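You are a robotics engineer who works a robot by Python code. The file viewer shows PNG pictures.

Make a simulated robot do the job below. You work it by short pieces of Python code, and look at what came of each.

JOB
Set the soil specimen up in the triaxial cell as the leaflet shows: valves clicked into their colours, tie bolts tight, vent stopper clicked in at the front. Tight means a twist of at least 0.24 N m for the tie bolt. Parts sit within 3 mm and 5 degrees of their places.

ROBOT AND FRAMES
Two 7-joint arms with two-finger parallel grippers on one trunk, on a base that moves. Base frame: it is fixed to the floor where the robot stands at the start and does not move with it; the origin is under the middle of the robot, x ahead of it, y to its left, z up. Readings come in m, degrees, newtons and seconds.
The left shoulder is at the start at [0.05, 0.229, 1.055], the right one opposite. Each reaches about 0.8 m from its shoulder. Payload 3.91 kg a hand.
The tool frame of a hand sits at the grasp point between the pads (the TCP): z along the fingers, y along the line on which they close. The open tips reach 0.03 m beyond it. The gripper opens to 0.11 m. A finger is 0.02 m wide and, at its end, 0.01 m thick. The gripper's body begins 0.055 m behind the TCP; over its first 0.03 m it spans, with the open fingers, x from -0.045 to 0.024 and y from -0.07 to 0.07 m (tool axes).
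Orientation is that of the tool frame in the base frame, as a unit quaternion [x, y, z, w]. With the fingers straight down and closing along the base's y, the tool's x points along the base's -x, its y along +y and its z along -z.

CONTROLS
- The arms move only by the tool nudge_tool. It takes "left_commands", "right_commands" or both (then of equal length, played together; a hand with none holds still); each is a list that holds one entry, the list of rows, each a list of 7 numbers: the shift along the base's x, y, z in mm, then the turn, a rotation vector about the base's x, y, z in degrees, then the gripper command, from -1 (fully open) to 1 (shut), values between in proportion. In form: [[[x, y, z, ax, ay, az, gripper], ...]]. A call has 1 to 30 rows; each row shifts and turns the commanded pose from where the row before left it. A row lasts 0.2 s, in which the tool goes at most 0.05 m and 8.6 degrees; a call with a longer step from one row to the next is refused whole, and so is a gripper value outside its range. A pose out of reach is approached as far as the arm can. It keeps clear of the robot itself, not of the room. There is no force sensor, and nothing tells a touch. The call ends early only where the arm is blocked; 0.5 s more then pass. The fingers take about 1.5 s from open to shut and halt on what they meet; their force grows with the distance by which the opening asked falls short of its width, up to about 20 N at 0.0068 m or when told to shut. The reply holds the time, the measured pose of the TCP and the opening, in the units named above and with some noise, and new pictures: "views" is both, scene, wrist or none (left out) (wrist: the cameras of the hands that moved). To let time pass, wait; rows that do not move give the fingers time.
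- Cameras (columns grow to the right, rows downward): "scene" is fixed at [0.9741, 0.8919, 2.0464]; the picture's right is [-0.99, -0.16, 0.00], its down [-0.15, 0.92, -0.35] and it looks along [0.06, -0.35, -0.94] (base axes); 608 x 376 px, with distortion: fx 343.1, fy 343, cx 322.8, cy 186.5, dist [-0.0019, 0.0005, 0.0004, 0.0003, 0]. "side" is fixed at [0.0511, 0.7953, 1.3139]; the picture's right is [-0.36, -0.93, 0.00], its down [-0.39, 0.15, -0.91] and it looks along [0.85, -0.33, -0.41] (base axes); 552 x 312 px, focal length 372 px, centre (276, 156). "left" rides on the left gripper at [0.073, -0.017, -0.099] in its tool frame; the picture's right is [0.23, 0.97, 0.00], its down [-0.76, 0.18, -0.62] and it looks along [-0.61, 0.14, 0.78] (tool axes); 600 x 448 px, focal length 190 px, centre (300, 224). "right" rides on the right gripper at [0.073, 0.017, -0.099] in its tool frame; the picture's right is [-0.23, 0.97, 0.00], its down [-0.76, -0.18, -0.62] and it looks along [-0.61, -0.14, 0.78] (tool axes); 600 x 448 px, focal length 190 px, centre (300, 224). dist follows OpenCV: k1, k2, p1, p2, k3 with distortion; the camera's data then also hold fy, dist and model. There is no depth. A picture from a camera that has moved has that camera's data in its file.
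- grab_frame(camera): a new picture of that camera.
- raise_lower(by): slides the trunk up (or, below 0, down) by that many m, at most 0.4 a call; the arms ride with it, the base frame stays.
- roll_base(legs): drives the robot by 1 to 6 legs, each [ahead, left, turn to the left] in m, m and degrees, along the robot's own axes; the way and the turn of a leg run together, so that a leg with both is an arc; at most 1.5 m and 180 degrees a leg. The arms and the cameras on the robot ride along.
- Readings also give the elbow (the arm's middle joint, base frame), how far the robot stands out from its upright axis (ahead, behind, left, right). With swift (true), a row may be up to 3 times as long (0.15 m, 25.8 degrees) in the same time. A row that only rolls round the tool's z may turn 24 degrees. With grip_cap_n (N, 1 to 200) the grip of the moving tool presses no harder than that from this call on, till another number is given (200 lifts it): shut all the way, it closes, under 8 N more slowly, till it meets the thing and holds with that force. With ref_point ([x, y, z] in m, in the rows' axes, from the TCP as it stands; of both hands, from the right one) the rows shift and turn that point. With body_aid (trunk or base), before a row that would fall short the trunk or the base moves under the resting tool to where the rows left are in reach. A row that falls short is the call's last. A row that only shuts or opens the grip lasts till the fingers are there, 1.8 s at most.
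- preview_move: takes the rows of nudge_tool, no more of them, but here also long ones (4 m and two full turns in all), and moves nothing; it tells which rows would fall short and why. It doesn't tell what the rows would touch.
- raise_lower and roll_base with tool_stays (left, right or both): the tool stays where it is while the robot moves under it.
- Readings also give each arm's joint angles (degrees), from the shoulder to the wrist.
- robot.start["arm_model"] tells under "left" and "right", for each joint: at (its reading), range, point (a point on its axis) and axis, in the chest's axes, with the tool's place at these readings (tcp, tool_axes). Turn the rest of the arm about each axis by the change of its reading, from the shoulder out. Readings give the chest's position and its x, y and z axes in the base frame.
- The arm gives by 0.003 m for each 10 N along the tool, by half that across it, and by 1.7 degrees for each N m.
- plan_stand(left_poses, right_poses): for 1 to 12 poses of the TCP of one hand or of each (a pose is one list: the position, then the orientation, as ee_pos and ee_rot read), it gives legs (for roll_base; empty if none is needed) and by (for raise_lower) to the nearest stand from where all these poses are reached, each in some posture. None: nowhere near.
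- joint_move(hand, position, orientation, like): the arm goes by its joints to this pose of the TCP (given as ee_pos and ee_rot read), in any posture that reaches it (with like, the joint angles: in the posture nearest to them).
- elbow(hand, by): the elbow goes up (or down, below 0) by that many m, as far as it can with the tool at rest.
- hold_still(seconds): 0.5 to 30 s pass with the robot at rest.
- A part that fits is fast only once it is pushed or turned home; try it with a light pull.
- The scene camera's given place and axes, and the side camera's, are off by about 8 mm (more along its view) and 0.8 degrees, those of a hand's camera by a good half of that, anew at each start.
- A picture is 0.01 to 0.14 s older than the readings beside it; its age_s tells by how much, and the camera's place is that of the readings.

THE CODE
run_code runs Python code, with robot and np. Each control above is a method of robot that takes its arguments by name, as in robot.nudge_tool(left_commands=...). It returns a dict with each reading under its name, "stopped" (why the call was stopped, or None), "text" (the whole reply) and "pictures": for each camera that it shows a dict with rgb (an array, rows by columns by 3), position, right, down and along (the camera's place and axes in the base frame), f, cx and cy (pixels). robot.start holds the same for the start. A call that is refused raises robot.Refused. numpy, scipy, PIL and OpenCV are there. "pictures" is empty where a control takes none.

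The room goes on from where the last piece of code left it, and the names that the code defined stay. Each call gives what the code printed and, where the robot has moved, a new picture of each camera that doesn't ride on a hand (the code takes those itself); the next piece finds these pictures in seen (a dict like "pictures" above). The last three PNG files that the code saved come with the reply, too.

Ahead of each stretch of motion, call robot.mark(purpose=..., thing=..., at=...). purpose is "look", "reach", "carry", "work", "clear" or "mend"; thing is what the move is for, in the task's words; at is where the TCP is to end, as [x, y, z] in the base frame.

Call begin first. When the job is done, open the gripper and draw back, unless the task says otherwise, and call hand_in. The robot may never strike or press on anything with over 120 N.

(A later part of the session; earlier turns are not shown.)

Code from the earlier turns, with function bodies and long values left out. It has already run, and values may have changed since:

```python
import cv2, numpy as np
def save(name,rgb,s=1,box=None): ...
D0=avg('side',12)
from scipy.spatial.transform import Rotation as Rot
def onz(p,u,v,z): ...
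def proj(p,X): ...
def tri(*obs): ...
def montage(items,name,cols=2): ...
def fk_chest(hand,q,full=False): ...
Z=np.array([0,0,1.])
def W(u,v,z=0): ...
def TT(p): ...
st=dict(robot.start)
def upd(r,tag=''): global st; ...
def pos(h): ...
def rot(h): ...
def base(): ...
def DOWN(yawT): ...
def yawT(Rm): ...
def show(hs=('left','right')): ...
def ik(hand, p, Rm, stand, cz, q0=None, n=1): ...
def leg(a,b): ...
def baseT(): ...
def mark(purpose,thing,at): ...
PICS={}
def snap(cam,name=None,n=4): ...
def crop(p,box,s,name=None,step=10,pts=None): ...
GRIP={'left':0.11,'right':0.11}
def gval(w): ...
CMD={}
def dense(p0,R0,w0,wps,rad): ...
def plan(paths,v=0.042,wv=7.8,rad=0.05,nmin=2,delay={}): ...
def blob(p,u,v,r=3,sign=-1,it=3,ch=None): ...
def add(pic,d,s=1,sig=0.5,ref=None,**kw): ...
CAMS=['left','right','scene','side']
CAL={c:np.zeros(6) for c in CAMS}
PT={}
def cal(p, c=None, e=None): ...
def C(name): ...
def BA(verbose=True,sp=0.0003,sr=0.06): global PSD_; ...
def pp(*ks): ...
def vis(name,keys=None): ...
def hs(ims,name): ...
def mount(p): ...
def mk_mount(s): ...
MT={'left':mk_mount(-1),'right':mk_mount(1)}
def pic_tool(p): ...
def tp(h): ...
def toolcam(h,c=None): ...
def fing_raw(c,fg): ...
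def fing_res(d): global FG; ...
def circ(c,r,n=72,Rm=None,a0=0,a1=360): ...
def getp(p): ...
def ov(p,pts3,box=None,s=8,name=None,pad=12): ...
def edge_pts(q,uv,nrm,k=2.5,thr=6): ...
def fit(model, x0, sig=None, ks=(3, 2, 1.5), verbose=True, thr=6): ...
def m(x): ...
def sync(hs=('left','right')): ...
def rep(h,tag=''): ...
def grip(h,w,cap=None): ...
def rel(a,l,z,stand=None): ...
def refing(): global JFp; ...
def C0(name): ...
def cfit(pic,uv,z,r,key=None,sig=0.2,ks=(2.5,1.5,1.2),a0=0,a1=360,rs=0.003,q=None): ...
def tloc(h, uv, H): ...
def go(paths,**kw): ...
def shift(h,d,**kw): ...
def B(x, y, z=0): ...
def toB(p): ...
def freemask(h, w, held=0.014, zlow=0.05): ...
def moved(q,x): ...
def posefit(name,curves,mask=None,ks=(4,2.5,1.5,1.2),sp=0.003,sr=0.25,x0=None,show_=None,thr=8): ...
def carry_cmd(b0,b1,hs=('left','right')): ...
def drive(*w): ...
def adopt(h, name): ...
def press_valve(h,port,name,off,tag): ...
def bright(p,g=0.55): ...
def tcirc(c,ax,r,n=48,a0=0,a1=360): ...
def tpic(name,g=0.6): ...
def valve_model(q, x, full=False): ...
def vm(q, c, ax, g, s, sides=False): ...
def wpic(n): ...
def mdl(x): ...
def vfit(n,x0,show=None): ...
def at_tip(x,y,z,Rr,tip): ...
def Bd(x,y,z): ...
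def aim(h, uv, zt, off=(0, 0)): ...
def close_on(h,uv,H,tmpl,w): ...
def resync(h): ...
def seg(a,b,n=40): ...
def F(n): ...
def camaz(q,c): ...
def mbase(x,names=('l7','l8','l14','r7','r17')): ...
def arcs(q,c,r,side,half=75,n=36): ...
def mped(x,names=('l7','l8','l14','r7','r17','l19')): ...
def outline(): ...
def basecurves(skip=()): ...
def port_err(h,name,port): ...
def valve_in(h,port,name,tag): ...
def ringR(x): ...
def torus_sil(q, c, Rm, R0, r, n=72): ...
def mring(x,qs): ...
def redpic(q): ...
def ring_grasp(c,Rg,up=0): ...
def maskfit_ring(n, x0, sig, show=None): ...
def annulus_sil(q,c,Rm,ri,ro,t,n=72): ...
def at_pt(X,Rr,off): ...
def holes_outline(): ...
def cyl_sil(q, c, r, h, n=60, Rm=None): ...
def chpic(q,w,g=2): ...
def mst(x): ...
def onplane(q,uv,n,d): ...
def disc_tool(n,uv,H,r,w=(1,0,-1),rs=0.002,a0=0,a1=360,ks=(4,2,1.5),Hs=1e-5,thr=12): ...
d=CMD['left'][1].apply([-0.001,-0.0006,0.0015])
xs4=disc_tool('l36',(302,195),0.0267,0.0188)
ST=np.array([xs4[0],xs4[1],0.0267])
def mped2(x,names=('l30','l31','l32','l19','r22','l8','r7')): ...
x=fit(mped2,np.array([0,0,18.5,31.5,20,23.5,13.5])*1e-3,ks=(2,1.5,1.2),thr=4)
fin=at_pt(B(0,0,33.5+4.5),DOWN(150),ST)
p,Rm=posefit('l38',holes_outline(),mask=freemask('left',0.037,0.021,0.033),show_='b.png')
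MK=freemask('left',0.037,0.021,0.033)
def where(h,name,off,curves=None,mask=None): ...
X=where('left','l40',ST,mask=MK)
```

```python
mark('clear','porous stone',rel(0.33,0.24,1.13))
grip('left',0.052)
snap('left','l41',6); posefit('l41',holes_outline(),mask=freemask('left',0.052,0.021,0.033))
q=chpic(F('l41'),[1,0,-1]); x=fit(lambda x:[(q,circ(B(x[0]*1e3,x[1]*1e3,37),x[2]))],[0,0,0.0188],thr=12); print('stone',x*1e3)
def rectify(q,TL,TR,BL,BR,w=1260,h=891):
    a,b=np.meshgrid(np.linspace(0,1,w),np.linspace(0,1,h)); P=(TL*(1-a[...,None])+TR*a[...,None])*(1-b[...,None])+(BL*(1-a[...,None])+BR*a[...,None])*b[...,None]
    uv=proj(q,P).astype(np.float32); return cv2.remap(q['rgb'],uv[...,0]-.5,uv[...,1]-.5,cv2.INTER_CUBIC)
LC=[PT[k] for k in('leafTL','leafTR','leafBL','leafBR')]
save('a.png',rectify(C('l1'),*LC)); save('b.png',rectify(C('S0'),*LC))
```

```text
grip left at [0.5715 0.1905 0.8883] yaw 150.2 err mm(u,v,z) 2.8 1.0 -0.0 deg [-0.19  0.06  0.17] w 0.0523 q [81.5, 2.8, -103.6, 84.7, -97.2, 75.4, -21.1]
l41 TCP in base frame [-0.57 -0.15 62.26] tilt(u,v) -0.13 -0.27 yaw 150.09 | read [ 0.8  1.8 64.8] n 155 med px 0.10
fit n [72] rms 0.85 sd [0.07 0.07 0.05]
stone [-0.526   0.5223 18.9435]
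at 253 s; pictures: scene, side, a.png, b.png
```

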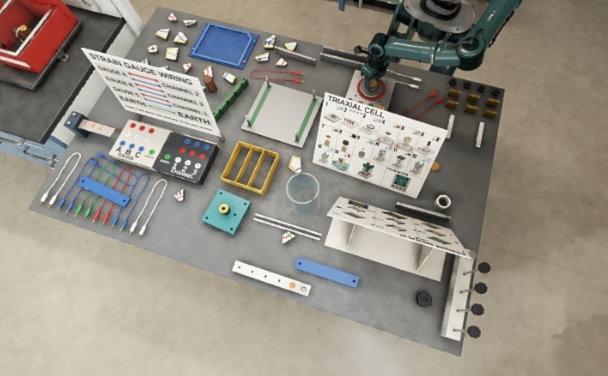

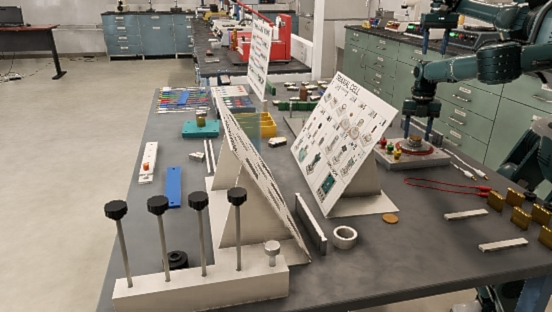

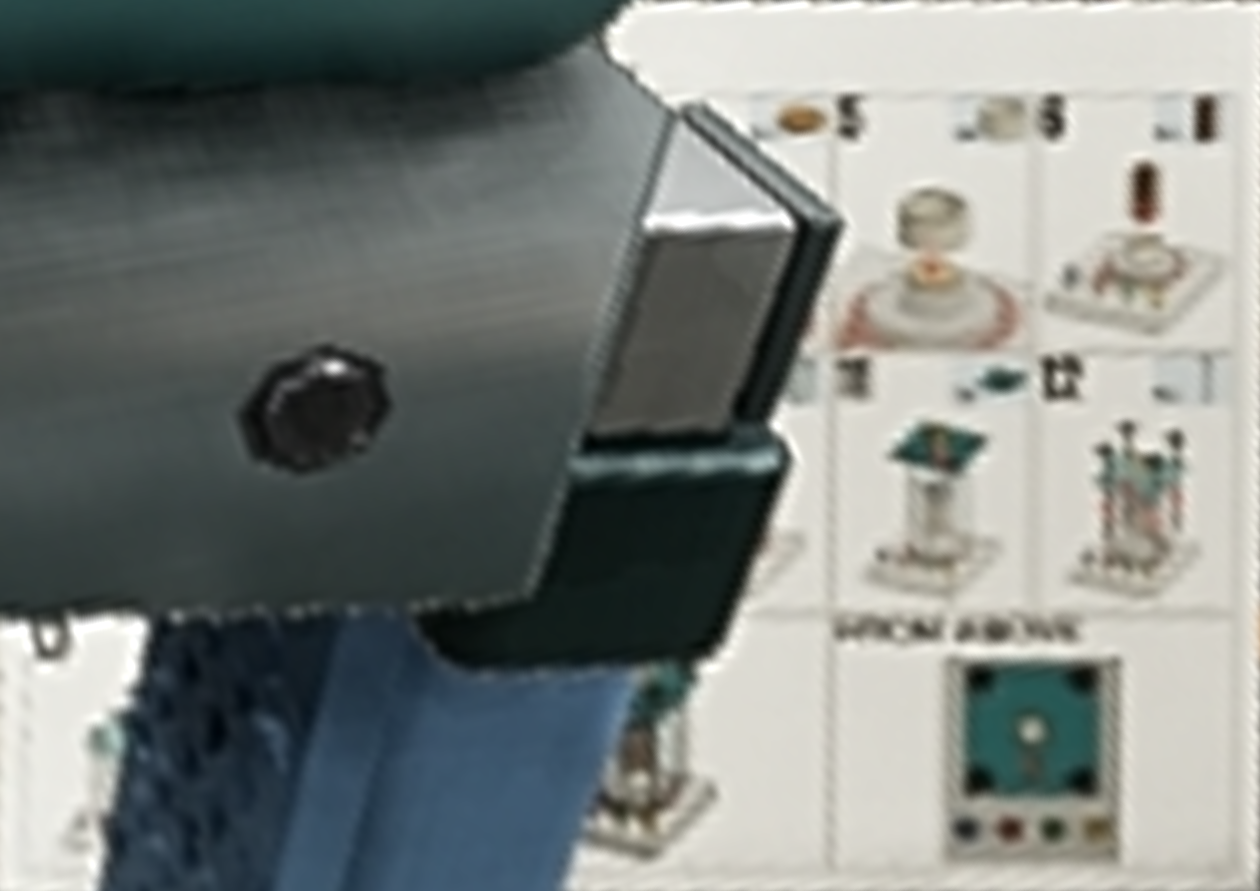

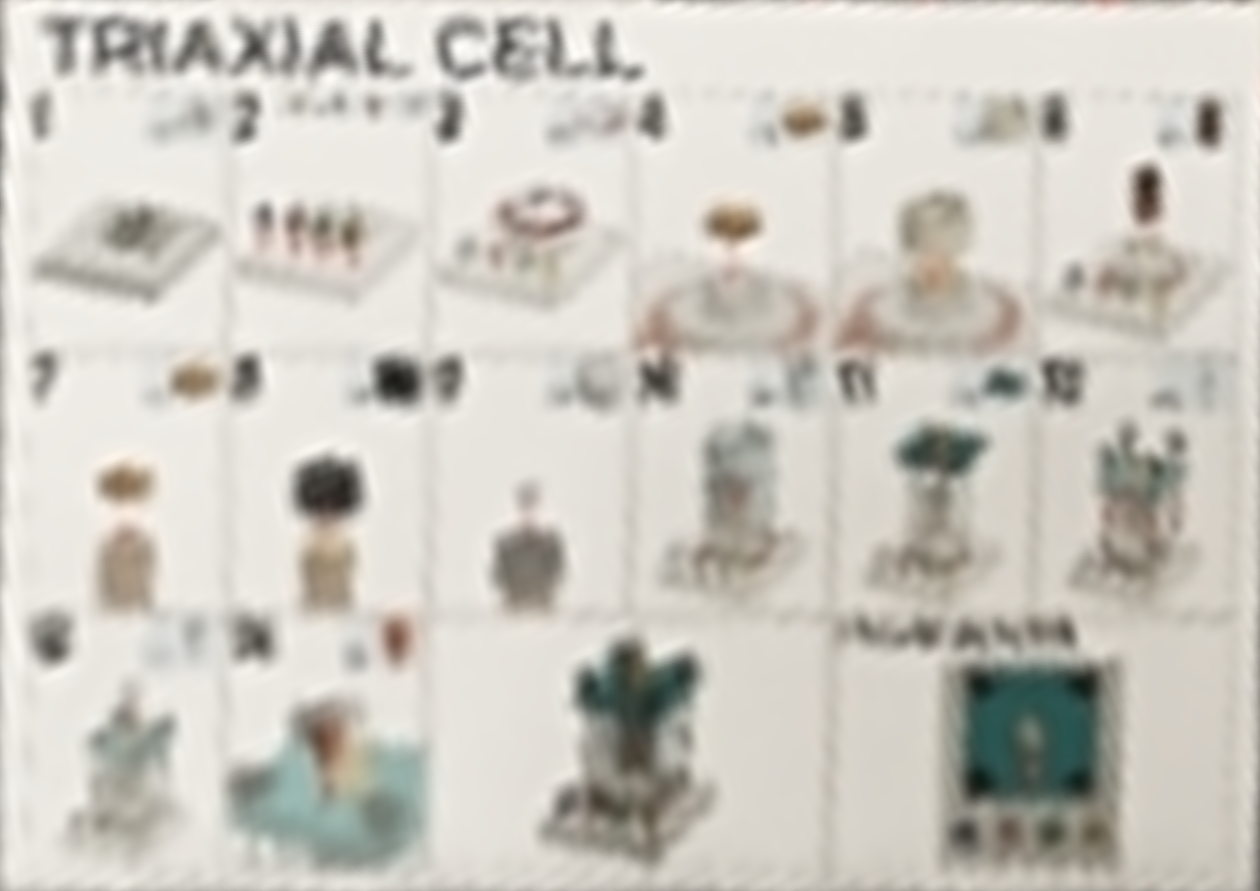

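```python
def RELR(y): return DOWN(baseT()[2]+y)
go({'left':[(CMD['left'][0]+Z*0.07,),(rel(0.35,0.24,1.13),RELR(10))]},rad=0.04)
mark('reach','sleeve ring',W(0.19,0.592,0.835))
r=drive((0.08,-0.30,78),(-0.29,0.06,8),(-0.22,0.36,15))
resync('left');resync('right')
snap('left','l42',6);snap('right','r24',6)
save('a.png',PICS['l42']['rgb'],2);save('b.png',PICS['r24']['rgb'],2)
```

```text
12 rows left at [0.2695 0.217  1.1314] yaw 85.1 err mm(u,v,z) 3.0 1.6 1.4 deg [-0.04  0.4   0.12] w 0.0523 q [105.8, 61.2, -84.9, 123.2, -72.9, 101.9, -105.9]
legs [[-0.1885, 0.2917, 3.0], [-0.0267, 0.5491, -70.0], [0.1285, 0.2802, 7.0]]
t=267.1 base T [-0.2172  0.3568] hd 14.4 chest z 1.2077
left T [0.0669 0.672  1.1301] yaw 24.3 zaxis(u,v) -0.4 0.5 w 0.0523 q [105.8, 61.0, -84.9, 123.2, -73.0, 101.9, -105.7] elb [-0.1332  0.8829  1.2537]
right T [0.163  0.1988 1.1316] yaw -78.2 zaxis(u,v) 0.1 -0.1 w 0.0498 q [107.1, 65.2, -84.4, 128.2, -71.1, 101.8, -22.3] elb [ 0.0887 -0.086   1.2543]
at 267 s; pictures: scene, side, a.png, b.png
```

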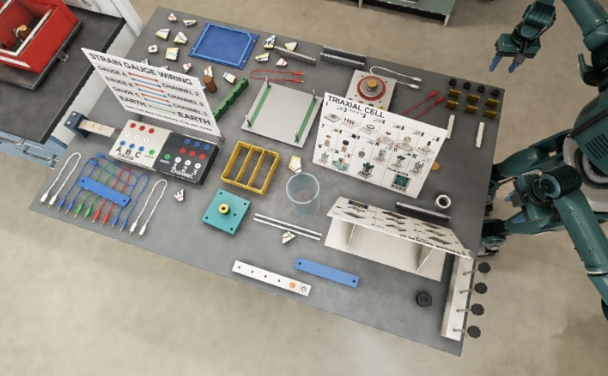

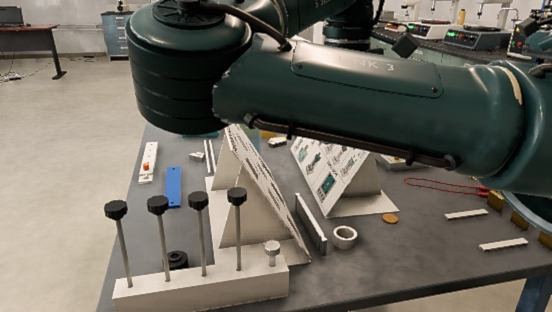

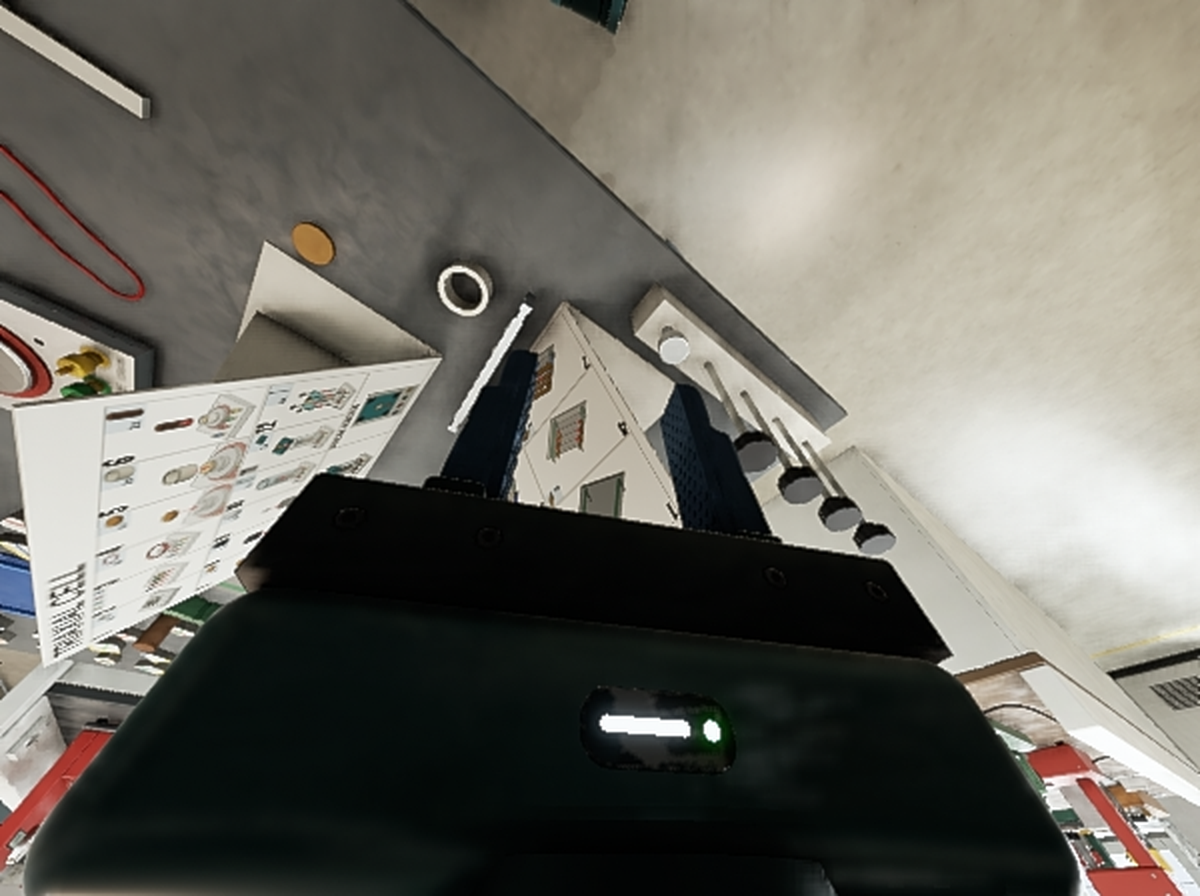

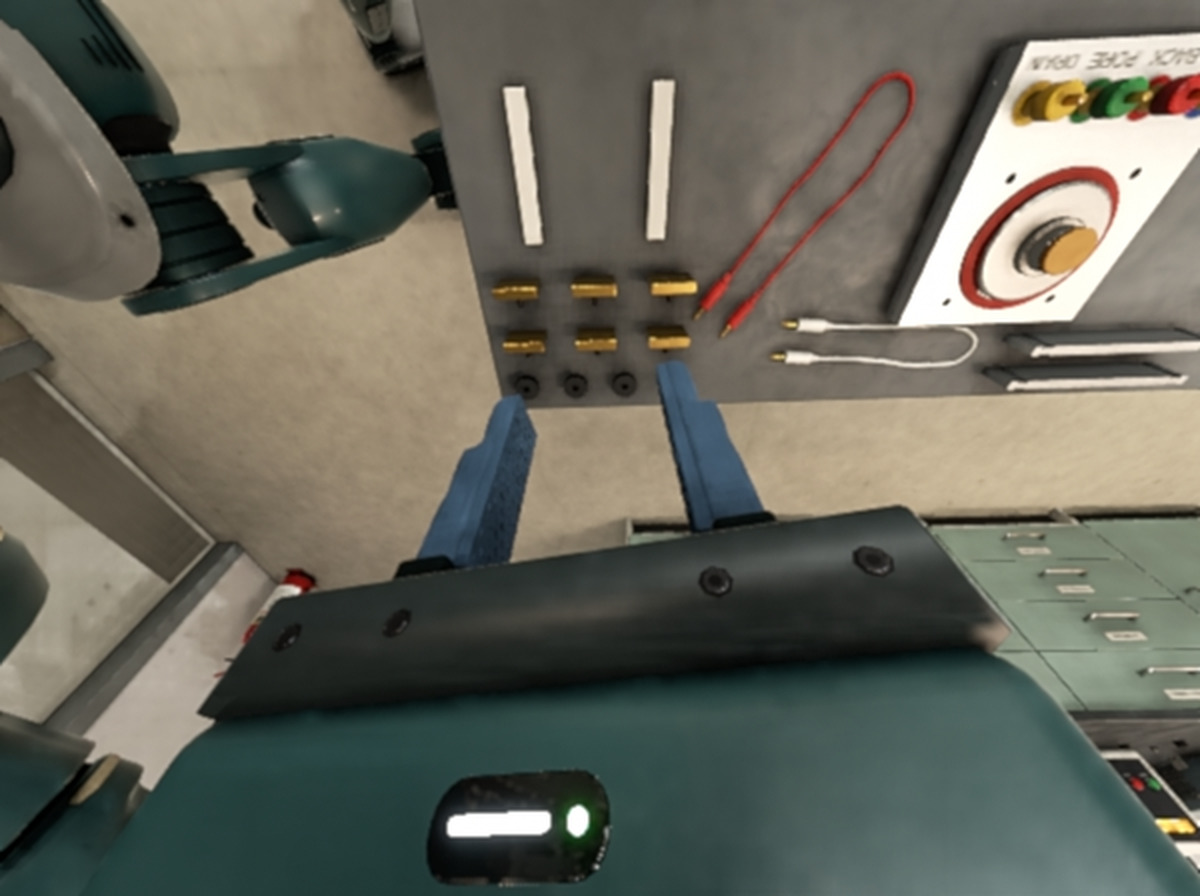

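```python
add('l42',{'leafTR':(14,405),'leafBR':(442,358),'leafTL':(43,666),'sleeve top':(462,290),'ram':(674,349)},2,0.6)
add('l42',{'l2BW':(565,301)},2,0.6); add('D0',{'l2BW':(933,783)},3,0.7); add('S0',{'l2TW':(1420,775),'l2TE':(982,645)},3,0.7); add('D0',{'l2TW':(693,450)},3,0.7); add('r1',{'l2TW':(224,581),'l2TE':(618,459)},2,0.7);add('l1',{'l2TE':(352,368)},2,0.8)
BA(False,sp=0.0008,sr=0.12); pp('leafTR','leafBR','leafTL','leafBL','l2BW','l2TW','l2TE','sleeve top','ram','knob1','knob2','knob3','knob4','cap')
print({c:((CAL[c][:3]*1e3).round(1),np.degrees(CAL[c][3:]).round(2)) for c in CAMS})
CALN={c:CAL[c].copy() for c in CAMS}
q=chpic(C0('l42'),[1,0,-1]); c=onz(q,157,122,0.8043); x=fit(lambda x:[(q,circ([x[0],x[1],0.8043],x[2]))],[c[0],c[1],0.0188],thr=12); print('stoneA',TT([*x[:2],0.8043]),x[2])
hs([crop(PICS['l42'],(210,122,275,170),10),crop(PICS['l21'],(35,120,95,170),10),crop(D0,(328,218,365,255),13)],'a.png')
save('b.png',rectify(C('l42'),*[PT[k] for k in('leafTL','leafTR','leafBL','leafBR')]))
```

```text
leafTR [0.2765 0.4496 1.0629] +- [1.1 1.1 1.2]
leafBR [0.2829 0.5995 0.804 ] +- [1.3 1.2 1.8]
leafTL [0.6957 0.4266 1.0631] +- [2.2 1.8 1.8]
leafBL [0.7026 0.5764 0.8045] +- [2.6 2.1 3. ]
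l2BW [0.1397 0.6809 0.8023] +- [2.  1.3 2.9]
l2TW [0.1358 0.8302 1.0647] +- [1.7 1.3 1.5]
l2TE [0.5731 0.7085 0.828 ] +- [5.2 5.9 8.4]
sleeve top [0.1894 0.5897 0.8238] +- [0.8 1.  1.4]
ram [0.0843 0.7731 0.9001] +- [1.1 1.  1.6]
knob1 [0.0821 0.8312 1.0154] +- [1.5 1.1 1.5]
knob2 [0.0826 0.8912 1.0161] +- [1.5 1.1 1.4]
knob3 [0.0821 0.9519 1.0161] +- [1.6 1.  1.4]
knob4 [0.0829 1.012  1.0156] +- [1.6 1.  1.4]
cap [0.1845 0.9474 0.8291] +- [1.7 1.2 1.9]
{'left': (array([-1.9, -0.1, -3.3]), array([-0.51,  0.22, -0.14])), 'right': (array([ 3.3, -4.4,  3.3]), array([ 0.01, -0.23,  0.3 ])), 'scene': (array([ 4.8, -7.1, 14.8]), array([-0.27, -1.28,  0.08])), 'side': (array([-9.3,  3.3,  2.1]), array([-0.1 , -0.06, -0.21]))}
fit n [72] rms 0.38 sd [0.13 0.11 0.08]
stoneA [0.2468 0.4472 0.8043] 0.018718275190706343
at 267 s; pictures: a.png, b.png
```

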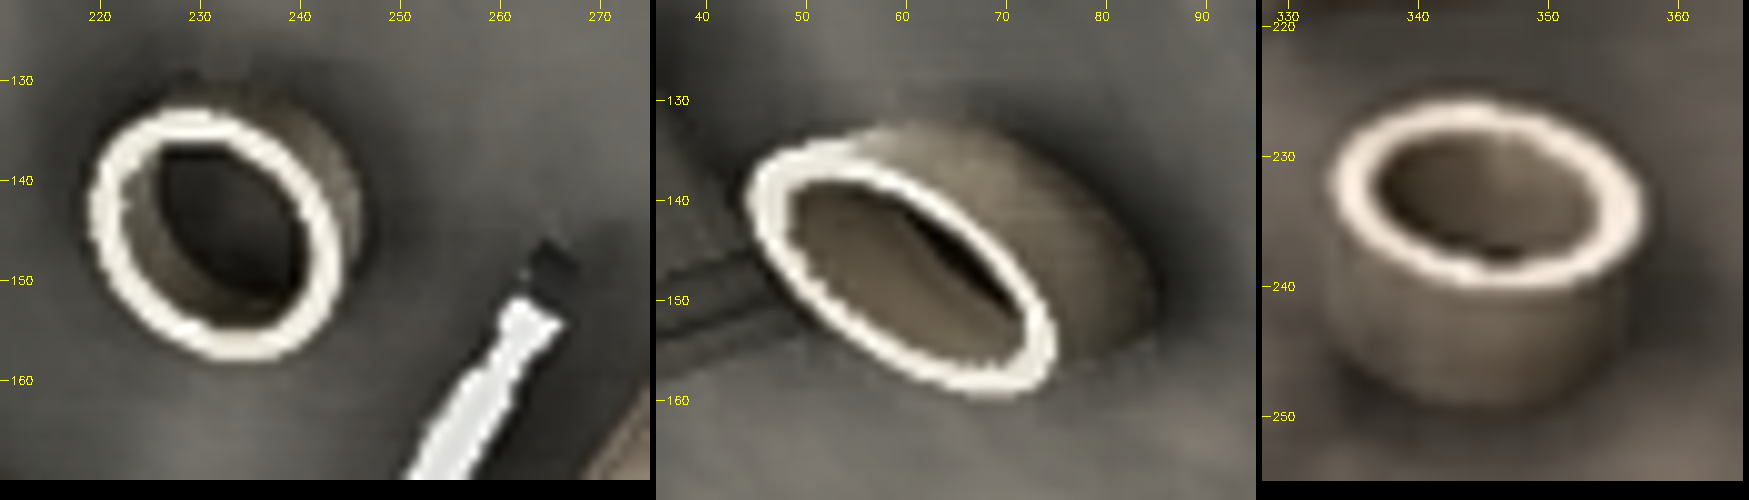

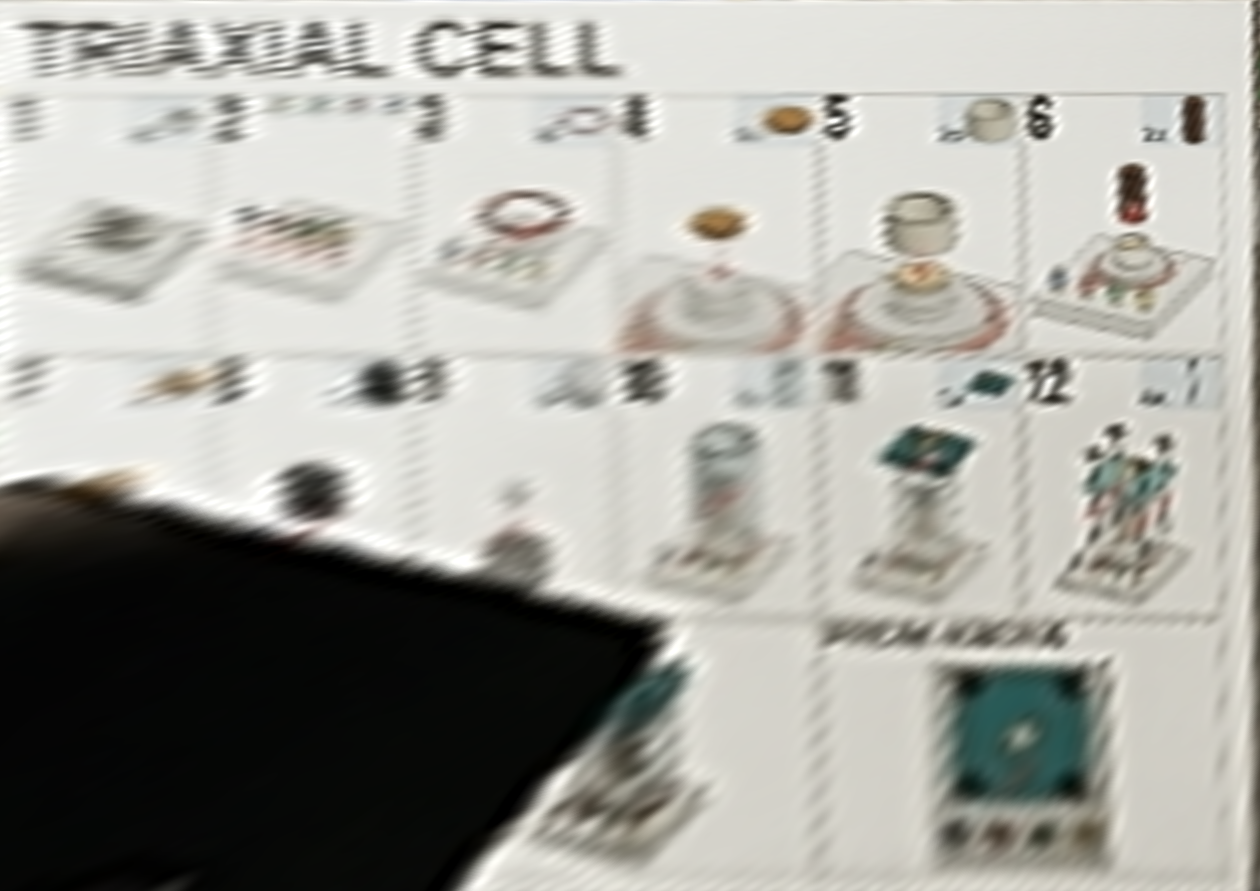

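```python
def quad(a,b,c,d,n=30,m=24):
    s,t=np.meshgrid(np.linspace(0,1,n),np.linspace(0,1,m)); s=s.ravel()[:,None];t=t.ravel()[:,None]
    return (a*(1-s)+b*s)*(1-t)+(c*(1-s)+d*s)*t
OB={'leaf1':quad(PT['leafTL'],PT['leafTR'],PT['leafBL'],PT['leafBR'],43,31),
'leaf2':quad(W(0.556,0.83,1.065),PT['l2TW'],W(0.56,0.681,0.802),PT['l2BW'],43,31),
'fin1':np.vstack([quad(W(u,0.49,0.99),W(u,0.495,0.99),W(u,0.44,0.80),W(u,0.59,0.80),10,12) for u in(0.35,0.62)]),
'fin2':np.vstack([quad(W(u,0.785,0.99),W(u,0.79,0.99),W(u,0.69,0.80),W(u,0.85,0.80),10,12) for u in(0.21,0.49)]),
'bar':quad(W(0.17,0.635,0.845),W(0.37,0.64,0.845),W(0.17,0.635,0.80),W(0.37,0.64,0.80),21,5),
'sign':quad(W(1.05,0.565,1.17),W(1.47,0.575,1.17),W(1.05,0.565,0.88),W(1.47,0.575,0.88))}
for k in range(1,5): OB['knob%d'%k]=np.vstack([circ(PT['knob%d'%k],0.02,12),seg(PT['knob%d'%k],PT['knob%d'%k]-Z*0.17,12)])
OB['ram']=circ(PT['ram'],0.014,8)
def dbox(P,lo,hi): return np.linalg.norm(np.maximum(np.maximum(np.array(lo)-P,P-np.array(hi)),0),axis=1)
def dseg(P,a,b):
    t=np.clip((P-a)@(b-a)/((b-a)@(b-a)),0,1); return np.linalg.norm(P-a-t[:,None]*(b-a),axis=1)
def tool_clear(h,p,Rm,w,P):
    L=Rm.inv().apply(P-p); t=MT[h][0]
    return {'finger':np.minimum(dbox(L,[-.01,w/2,-.055],[.01,w/2+.016,.03]),dbox(L,[-.01,-w/2-.016,-.055],[.01,-w/2,.03])),
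     'body':np.minimum(dbox(L,[-.024,-.07,-.108],[.024,.07,-.055]),dbox(L,[-.045,-.045,-.1],[0,.045,-.055])),
     'wrist':np.minimum(dseg(L,np.array([0,0,-.11]),np.array([0,0,-.17]))-.037,np.linalg.norm(L-[0,0,-.19],axis=1)-.046),
     'cam':np.minimum(np.linalg.norm(L-t-[0.005,0,-0.008],axis=1)-.024,dseg(L,t+[0,0,-0.01],np.array([0,0,-.12]))-.01)}
def check(paths,skip=(),stand=None,cz=None,**kw):
    stand=baseT() if stand is None else stand; cz=st['chest position'][2] if cz is None else cz
    for h,wps in paths.items():
        X,RR,Ws=dense(*CMD[h],GRIP[h],wps,kw.get('rad',0.05)); best={}; q=st[h+'_joint angles']; worst=0
        for i in range(0,len(X),25):
            q,e,_,el=ik(h,X[i],RR[i],stand,cz,q); worst=max(worst,e); el=W(*el); wr=X[i]+RR[i].apply([0,0,-.19]); hd=np.radians(stand[2]); s=1 if h=='left' else -1
            sh=rel(0.05,0.229*s,cz,stand)
            for k,P in OB.items():
                if k in skip: continue
                d=tool_clear(h,X[i],RR[i],Ws[i],P); d['fore']=dseg(P,el,wr)-.045; d['elbow']=np.linalg.norm(P-el,axis=1)-.065; d['upper']=dseg(P,sh,el)-.055
                for kk,v in d.items():
                    if v.min()<best.get((k,kk),(1,))[0]: best[(k,kk)]=(round(v.min(),3),round(i/200,1))
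        print(h,'ik err',worst,'end q',q,'elbow',TT(el),sorted([(v,k) for k,v in best.items() if v[0]<0.06])[:6])
sA=W(0.2465,0.448,0.8043); PT['stoneA']=sA
def lean(Rm,deg): return Rm*Rot.from_rotvec([0,np.radians(deg),0])
RA=lean(DOWN(25),-10); print('wrist offset',TT(sA+RA.apply([0,0,-0.22]))-TT(sA))
SA=np.array([0.0055,0,0.0263])
gA=at_pt(sA,RA,SA); print(TT(gA),'tip corners',[TT(gA+RA.apply([x,0,0.03])) for x in(-0.01,0.01)])
pA={'left':[(gA-RA.apply([0,0,0.15])+RA.apply([0.05,0,0]),RA,0.052),(gA-RA.apply([0,0,0.022]),),(gA,)]}
check(pA)
sl=PT['sleeve top'].copy(); gS=sl+Z*0.017
pS={'right':[(W(0.15,0.42,1.0),DOWN(-90),0.068),(gS+Z*0.07,),(gS,)]}
check(pS)
```

```text
wrist offset [-0.0346 -0.0161  0.2167]
[0.2473 0.4484 0.8312] tip corners [array([0.2609, 0.4547, 0.8033]), array([0.2431, 0.4464, 0.7999])]
left ik err 0 end q [  78.    4. -109.   76. -109.   67.  -90.] elbow [0.066 0.667 1.134] [((np.float64(0.023), 2.6), ('leaf1', 'wrist')), ((np.float64(0.024), 2.6), ('leaf1', 'fore')), ((np.float64(0.032), 2.6), ('leaf1', 'body'))]
right ik err 0 end q [  74.  -14. -104.   53.  -96.   73.   -6.] elbow [0.14  0.307 1.122] [((np.float64(0.027), 3.0), ('leaf1', 'body')), ((np.float64(0.037), 3.0), ('bar', 'finger')), ((np.float64(0.043), 3.0), ('leaf1', 'finger')), ((np.float64(0.055), 3.0), ('bar', 'body'))]
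at 267 s; pictures: none, as the robot has not moved
```

```python
mark('reach','second porous stone',gA)
go({'left':[(gA-RA.apply([0,0,0.15])+RA.apply([0.05,0,0]),RA,0.052),(gA-RA.apply([0,0,0.024]),)]},v=0.036,settle=0.5); show(('left',))
snap('left','l43',8)
def disc_world(n,uv,z,r,w=(1,0,-1),rs=0.002,zs=1e-5,ks=(4,2,1.5),a0=0,a1=360,thr=12,q=None):
    q=C0(n) if q is None else q; q2=chpic(q,w) if w is not None else q; c=onz(q,*uv,z)
    x=fit(lambda x:[(q2,circ(x[:3],x[3],60,a0=a0,a1=a1))],[*c,r],[.01,.01,zs,rs],ks=ks,thr=thr,verbose=False)
    p,Rm=pic_tool(PICS[n]); o=Rm.inv().apply(x[:3]-p); print(n,'world',TT(x[:3]),'r %.2f'%(x[3]*1e3),'tool',(o*1e3).round(2)); return x,o
x,o=disc_world('l43',proj(C0('l43'),sA),0.804,0.0188,ks=(6,3,2,1.5))
x2,o2=disc_world('l43',proj(C0('l43'),x[:3]),0.804,0.01879,rs=1e-5,zs=0.01)
ov(C0('l43'),[circ(x[:3],x[3])],None,8,'a.png',pad=20);
```

```text
14 rows left at [0.2425 0.448  0.855 ] yaw 24.9 err mm(u,v,z) -1.0 1.4 0.2 deg [0.4  0.26 0.02] w 0.0523 q [78.5, 5.9, -105.8, 79.8, -109.2, 71.8, -89.0]
t=270.8 base T [-0.2171  0.3571] hd 14.4 chest z 1.2077
left T [0.2416 0.4496 0.8556] yaw 25.0 zaxis(u,v) 8.7 4.5 w 0.0523 q [78.5, 5.9, -105.8, 79.8, -109.2, 71.8, -89.0] elb [0.0635 0.6752 1.1404]
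l43 world [0.2472 0.4477 0.804 ] r 18.70 tool [ 4.72 -2.66 50.96]
l43 world [0.2476 0.4481 0.8033] r 18.79 tool [ 4.34 -2.55 51.77]
at 271 s; pictures: scene, side, a.png
```

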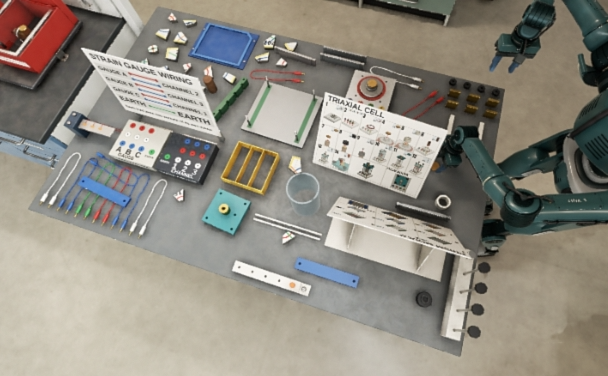

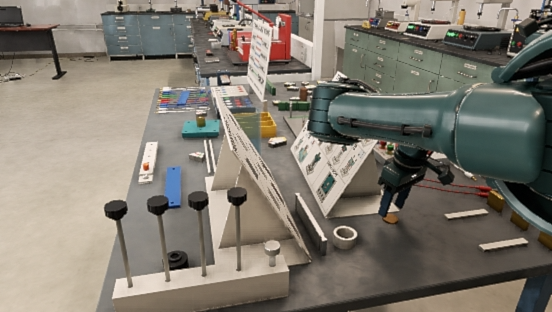

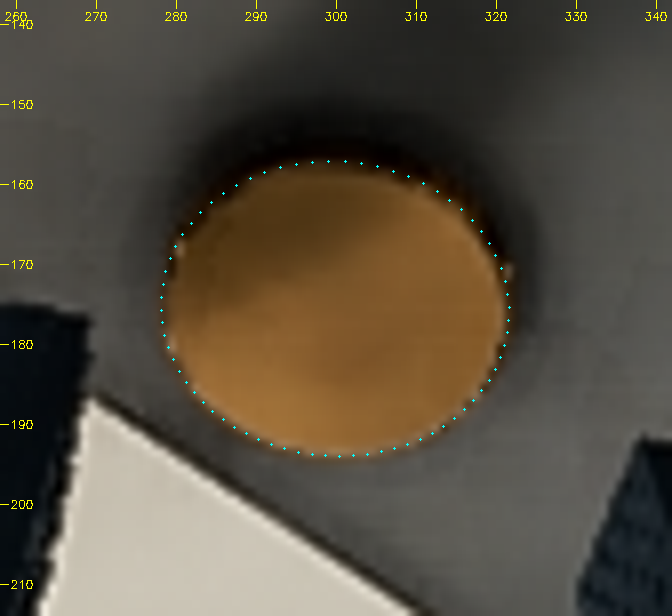

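```python
Xs=CMD['left'][0]+CMD['left'][1].apply((o+o2)/2)
RA=lean(DOWN(19),-10); gA=at_pt(Xs,RA,SA+[0,0,0.0006])
go({'left':[(gA-RA.apply([0,0,0.012]),RA,0.047),(gA,None,0.046)]},v=0.007,wv=3,rad=0.003,settle=0.5); print(st['chest axes'][2])
snap('left','l44',8)
x2,o2=disc_world('l44',(301,189),0.804,0.01879,rs=1e-5,zs=0.01)
ov(bright(C0('l44'),0.7),[circ(x2[:3],x2[3])],None,8,'a.png',pad=22);
```

```text
6 rows left at [0.2487 0.4476 0.8317] yaw 19.3 err mm(u,v,z) -0.7 1.2 0.9 deg [0.26 0.2  0.39] w 0.0459 q [76.2, 4.6, -107.2, 75.6, -110.1, 68.1, -96.2]
[-0.0001, 0.0, 1.0]
l44 world [0.247  0.4489 0.8041] r 18.79 tool [ 5.85  1.64 27.06]
at 273 s; pictures: scene, side, a.png
```

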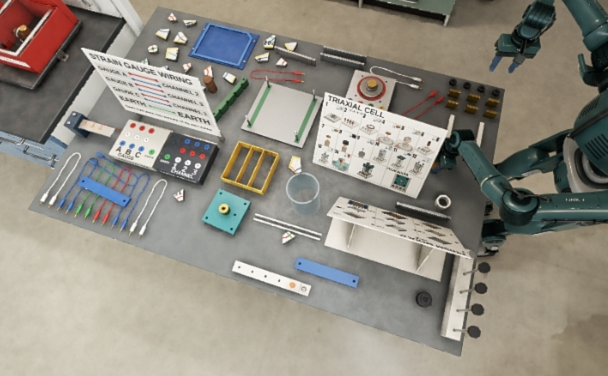

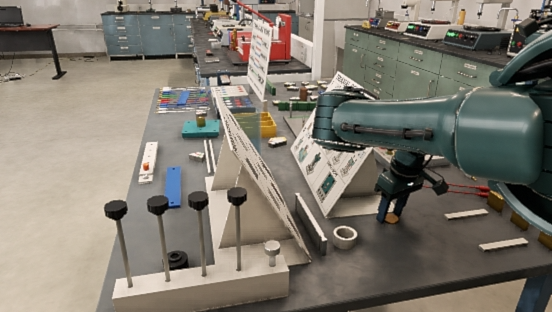

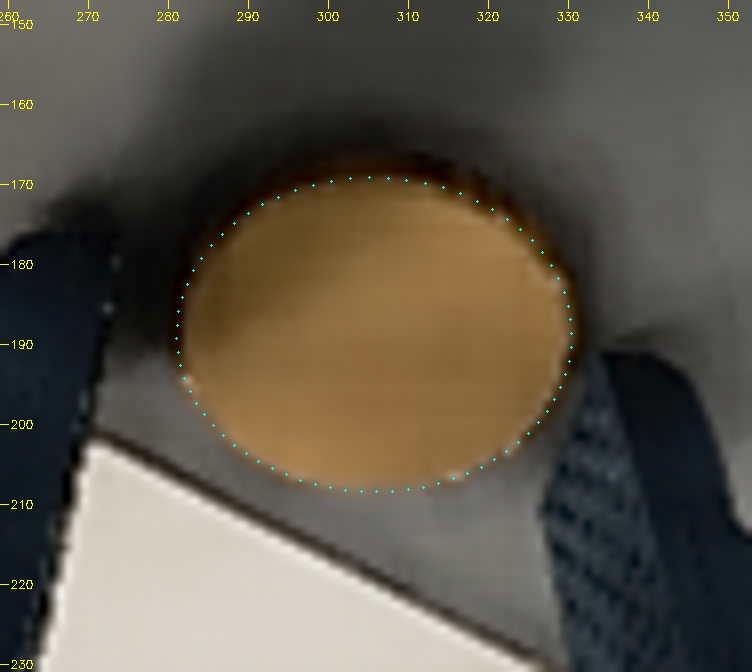

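```python
d=CMD['left'][1].apply([0.0005,0.0015,0.0009])
go({'left':[(CMD['left'][0]+d,None,0.042)]}); print(st['chest axes'][2])
grip('left',0.0,cap=12)
snap('left','l45',8); x3,o3=disc_world('l45',(302,189),0.804,0.01879,rs=1e-5,zs=0.01)
if 0.033<st['left_gripper_width']<0.040:
    mark('carry','second porous stone',rel(0.35,0.24,1.13))
    shift('left',-RA.apply([0,0,0.03]),v=0.015)
    snap('left','l46',8)
    hs([crop(bright(PICS[n],0.7),(265,155,340,225),8) for n in('l45','l46')],'a.png')
```

```text
2 rows left at [0.2482 0.4492 0.8314] yaw 18.8 err mm(u,v,z) -0.3 1.5 1.5 deg [-0.04  0.01 -0.21] w 0.0416 q [76.2, 5.0, -107.2, 76.0, -110.2, 67.7, -96.6]
[-0.0004, -0.0003, 1.0]
grip left at [0.2479 0.4483 0.8317] yaw 18.9 err mm(u,v,z) -0.7 0.6 1.8 deg [ 0.12 -0.02 -0.11] w 0.0365 q [76.2, 4.8, -107.3, 75.9, -110.2, 67.9, -96.5]
l45 world [0.2467 0.4484 0.8042] r 18.79 tool [ 5.83  0.45 26.95]
4 rows left at [0.2421 0.447  0.8592] yaw 18.6 err mm(u,v,z) -1.5 1.0 -0.3 deg [ 0.62  0.08 -0.25] w 0.0367 q [79.2, 6.2, -106.0, 80.6, -108.8, 71.0, -94.8]
at 275 s; pictures: scene, side, a.png
```

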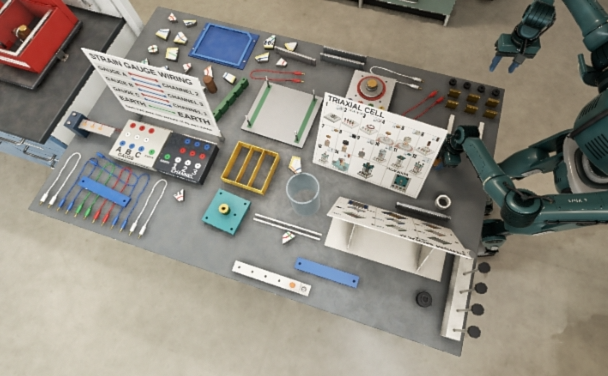

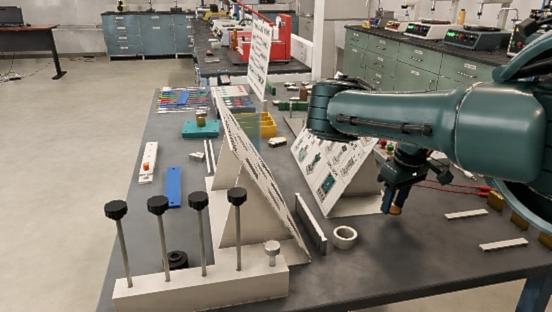

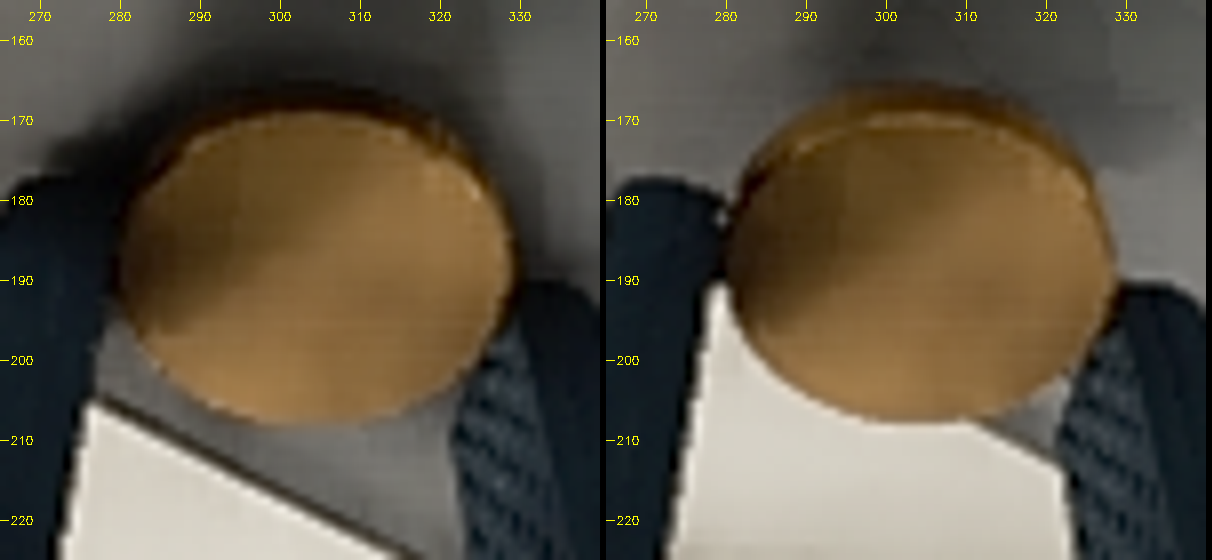

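```python
SA2=np.array([0.0058,0.0003,0.0269]); LEANA=-10
pth={'left':[(CMD['left'][0]-RA.apply([0,0,0.10])+RA.apply([0.05,0,0]),),(rel(0.31,0.27,1.13),)],'right':[(W(0.14,0.42,1.02),DOWN(-90),0.068),(gS+Z*0.09,),(gS+Z*0.045,)]}
check(pth)
mark('reach','sleeve ring',gS)
go(pth,delay={'right':7},v=0.038,settle=0.5); show(('right',))
snap('right','r25',8)
x,o=disc_world('r25',proj(C0('r25'),sl),0.8245,0.026,w=(.1,.2,.1),ks=(3,2,1.5))
ov(C0('r25'),[circ(x[:3],x[3]),circ(x[:3],0.020)],None,8,'a.png',pad=25);
```

```text
left ik err 0 end q [ 110.   76.  -84.  138.  -77.   99. -112.] elbow [-0.212  0.9    1.243] [((np.float64(0.022), 0.0), ('leaf1', 'wrist')), ((np.float64(0.023), 0.0), ('leaf1', 'fore')), ((np.float64(0.025), 0.0), ('leaf1', 'body'))]
right ik err 0 end q [  79.  -12. -102.   59.  -94.   77.   -3.] elbow [0.152 0.3   1.147] [((np.float64(0.038), 3.0), ('bar', 'finger')), ((np.float64(0.043), 3.0), ('leaf1', 'finger')), ((np.float64(0.044), 1.6), ('leaf1', 'body'))]
22 rows left at [0.0141 0.6952 1.1311] yaw 18.7 err mm(u,v,z) -1.9 -0.5 1.1 deg [ 0.59  0.24 -0.16] w 0.0367 q [112.3, 75.9, -85.9, 138.4, -76.5, 99.6, -112.1]
22 rows right at [0.191  0.5905 0.8865] yaw -89.7 err mm(u,v,z) 1.7 0.8 0.7 deg [-0.08  0.07  0.28] w 0.0673 q [79.2, -12.2, -101.6, 57.9, -94.1, 76.6, -4.3]
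t=281.1 base T [-0.2171  0.3571] hd 14.4 chest z 1.2075
right T [0.1907 0.5891 0.8864] yaw -89.7 zaxis(u,v) 0.0 -0.2 w 0.0673 q [79.2, -12.2, -101.6, 57.9, -94.1, 76.6, -4.3] elb [0.1491 0.299  1.1477]
r25 world [0.1892 0.5901 0.8245] r 24.87 tool [-0.32 -1.78 62.02]
at 281 s; pictures: scene, side, a.png
```

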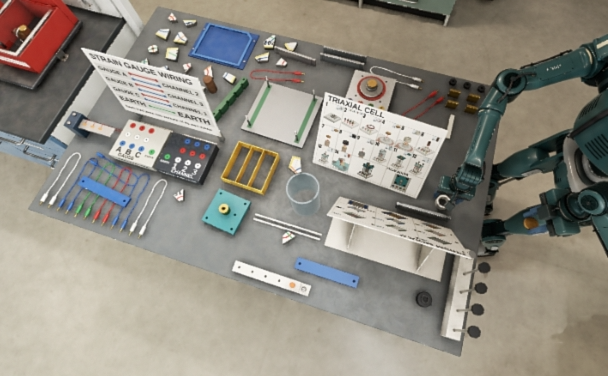

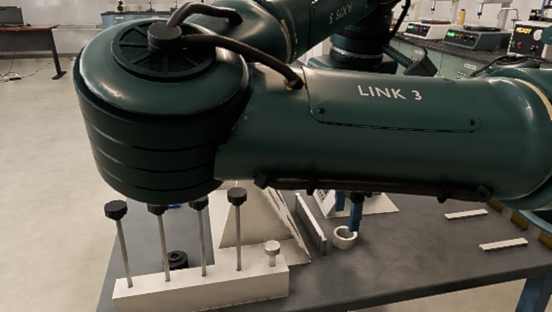

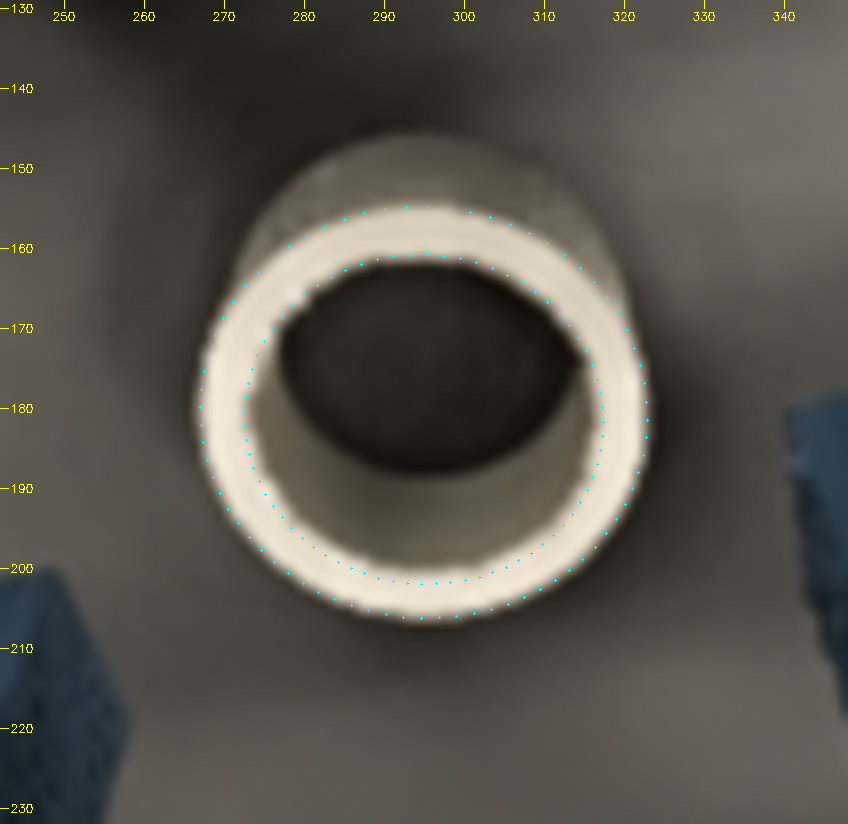

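```python
def tube_fit(n,x0,sig,show=None,full=True):
    # x: top centre (tool), ro, ri, height, lean about tool y
    h=PICS[n]['cam']; q=toolcam(h); q['rgb']=PICS[n]['rgb']; s=-13 if h=='left' else 13
    def mm(x):
        c=np.array(x[:3]); ax=Rot.from_rotvec([0,x[6],0]).apply([0,0,1.]); b=c+ax*x[5]
        top=[tcirc(c,ax,x[3],72)] if full else [tcirc(c,ax,x[3],30,s-55,s+55),tcirc(c,ax,x[3],30,s+125,s+235)]
        return [(q,P) for P in top+[tcirc(c,ax,x[4],72),tcirc(b,ax,x[3],30,s-50,s+50),tcirc(b,ax,x[4],24,s+140,s+220)]]
    x=fit(mm,x0,sig,ks=(3,2,1.5,1.2),thr=4); print(n,(x[:6]*1e3).round(2),np.degrees(x[6]).round(2))
    if show: ov(q,[P for _,P in mm(x)],None,8,show,pad=20)
    return x
xt=tube_fit('r25',[*o,0.0247,0.0193,0.025,0],[.01,.01,1e-5,.002,.002,.005,1e-4])
d=CMD['right'][1].apply([xt[0],xt[1],0]); p=CMD['right'][0]+d
go({'right':[(p-Z*0.025,),(np.array([*p[:2],0.834]),None,0.06)]},v=0.014,rad=0.005,settle=0.5)
snap('right','r26',8)
xt2=tube_fit('r26',[0,0,0.0102,*xt[3:]],[.01,.01,.01,1e-5,.002,.005,1e-4],'a.png')
```

```text
fit n [71, 72, 30, 24] rms 0.66 sd [0.05 0.04 0.01 0.04 0.05 0.21 0.1 ]
r25 [-0.09 -1.7  62.02 24.78 19.07 24.08] -0.0
6 rows right at [0.1871 0.5899 0.8334] yaw -89.8 err mm(u,v,z) -0.6 0.3 -0.6 deg [-0.09 -0.06  0.19] w 0.0602 q [73.5, -14.4, -104.8, 52.0, -96.6, 72.1, -6.4]
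fit n [71, 71, 30, 24] rms 0.77 sd [0.1  0.05 0.14 0.01 0.06 0.15 0.1 ]
r26 [ 0.01  0.65 10.2  24.78 19.46 24.69] -0.0
at 284 s; pictures: scene, side, a.png
```

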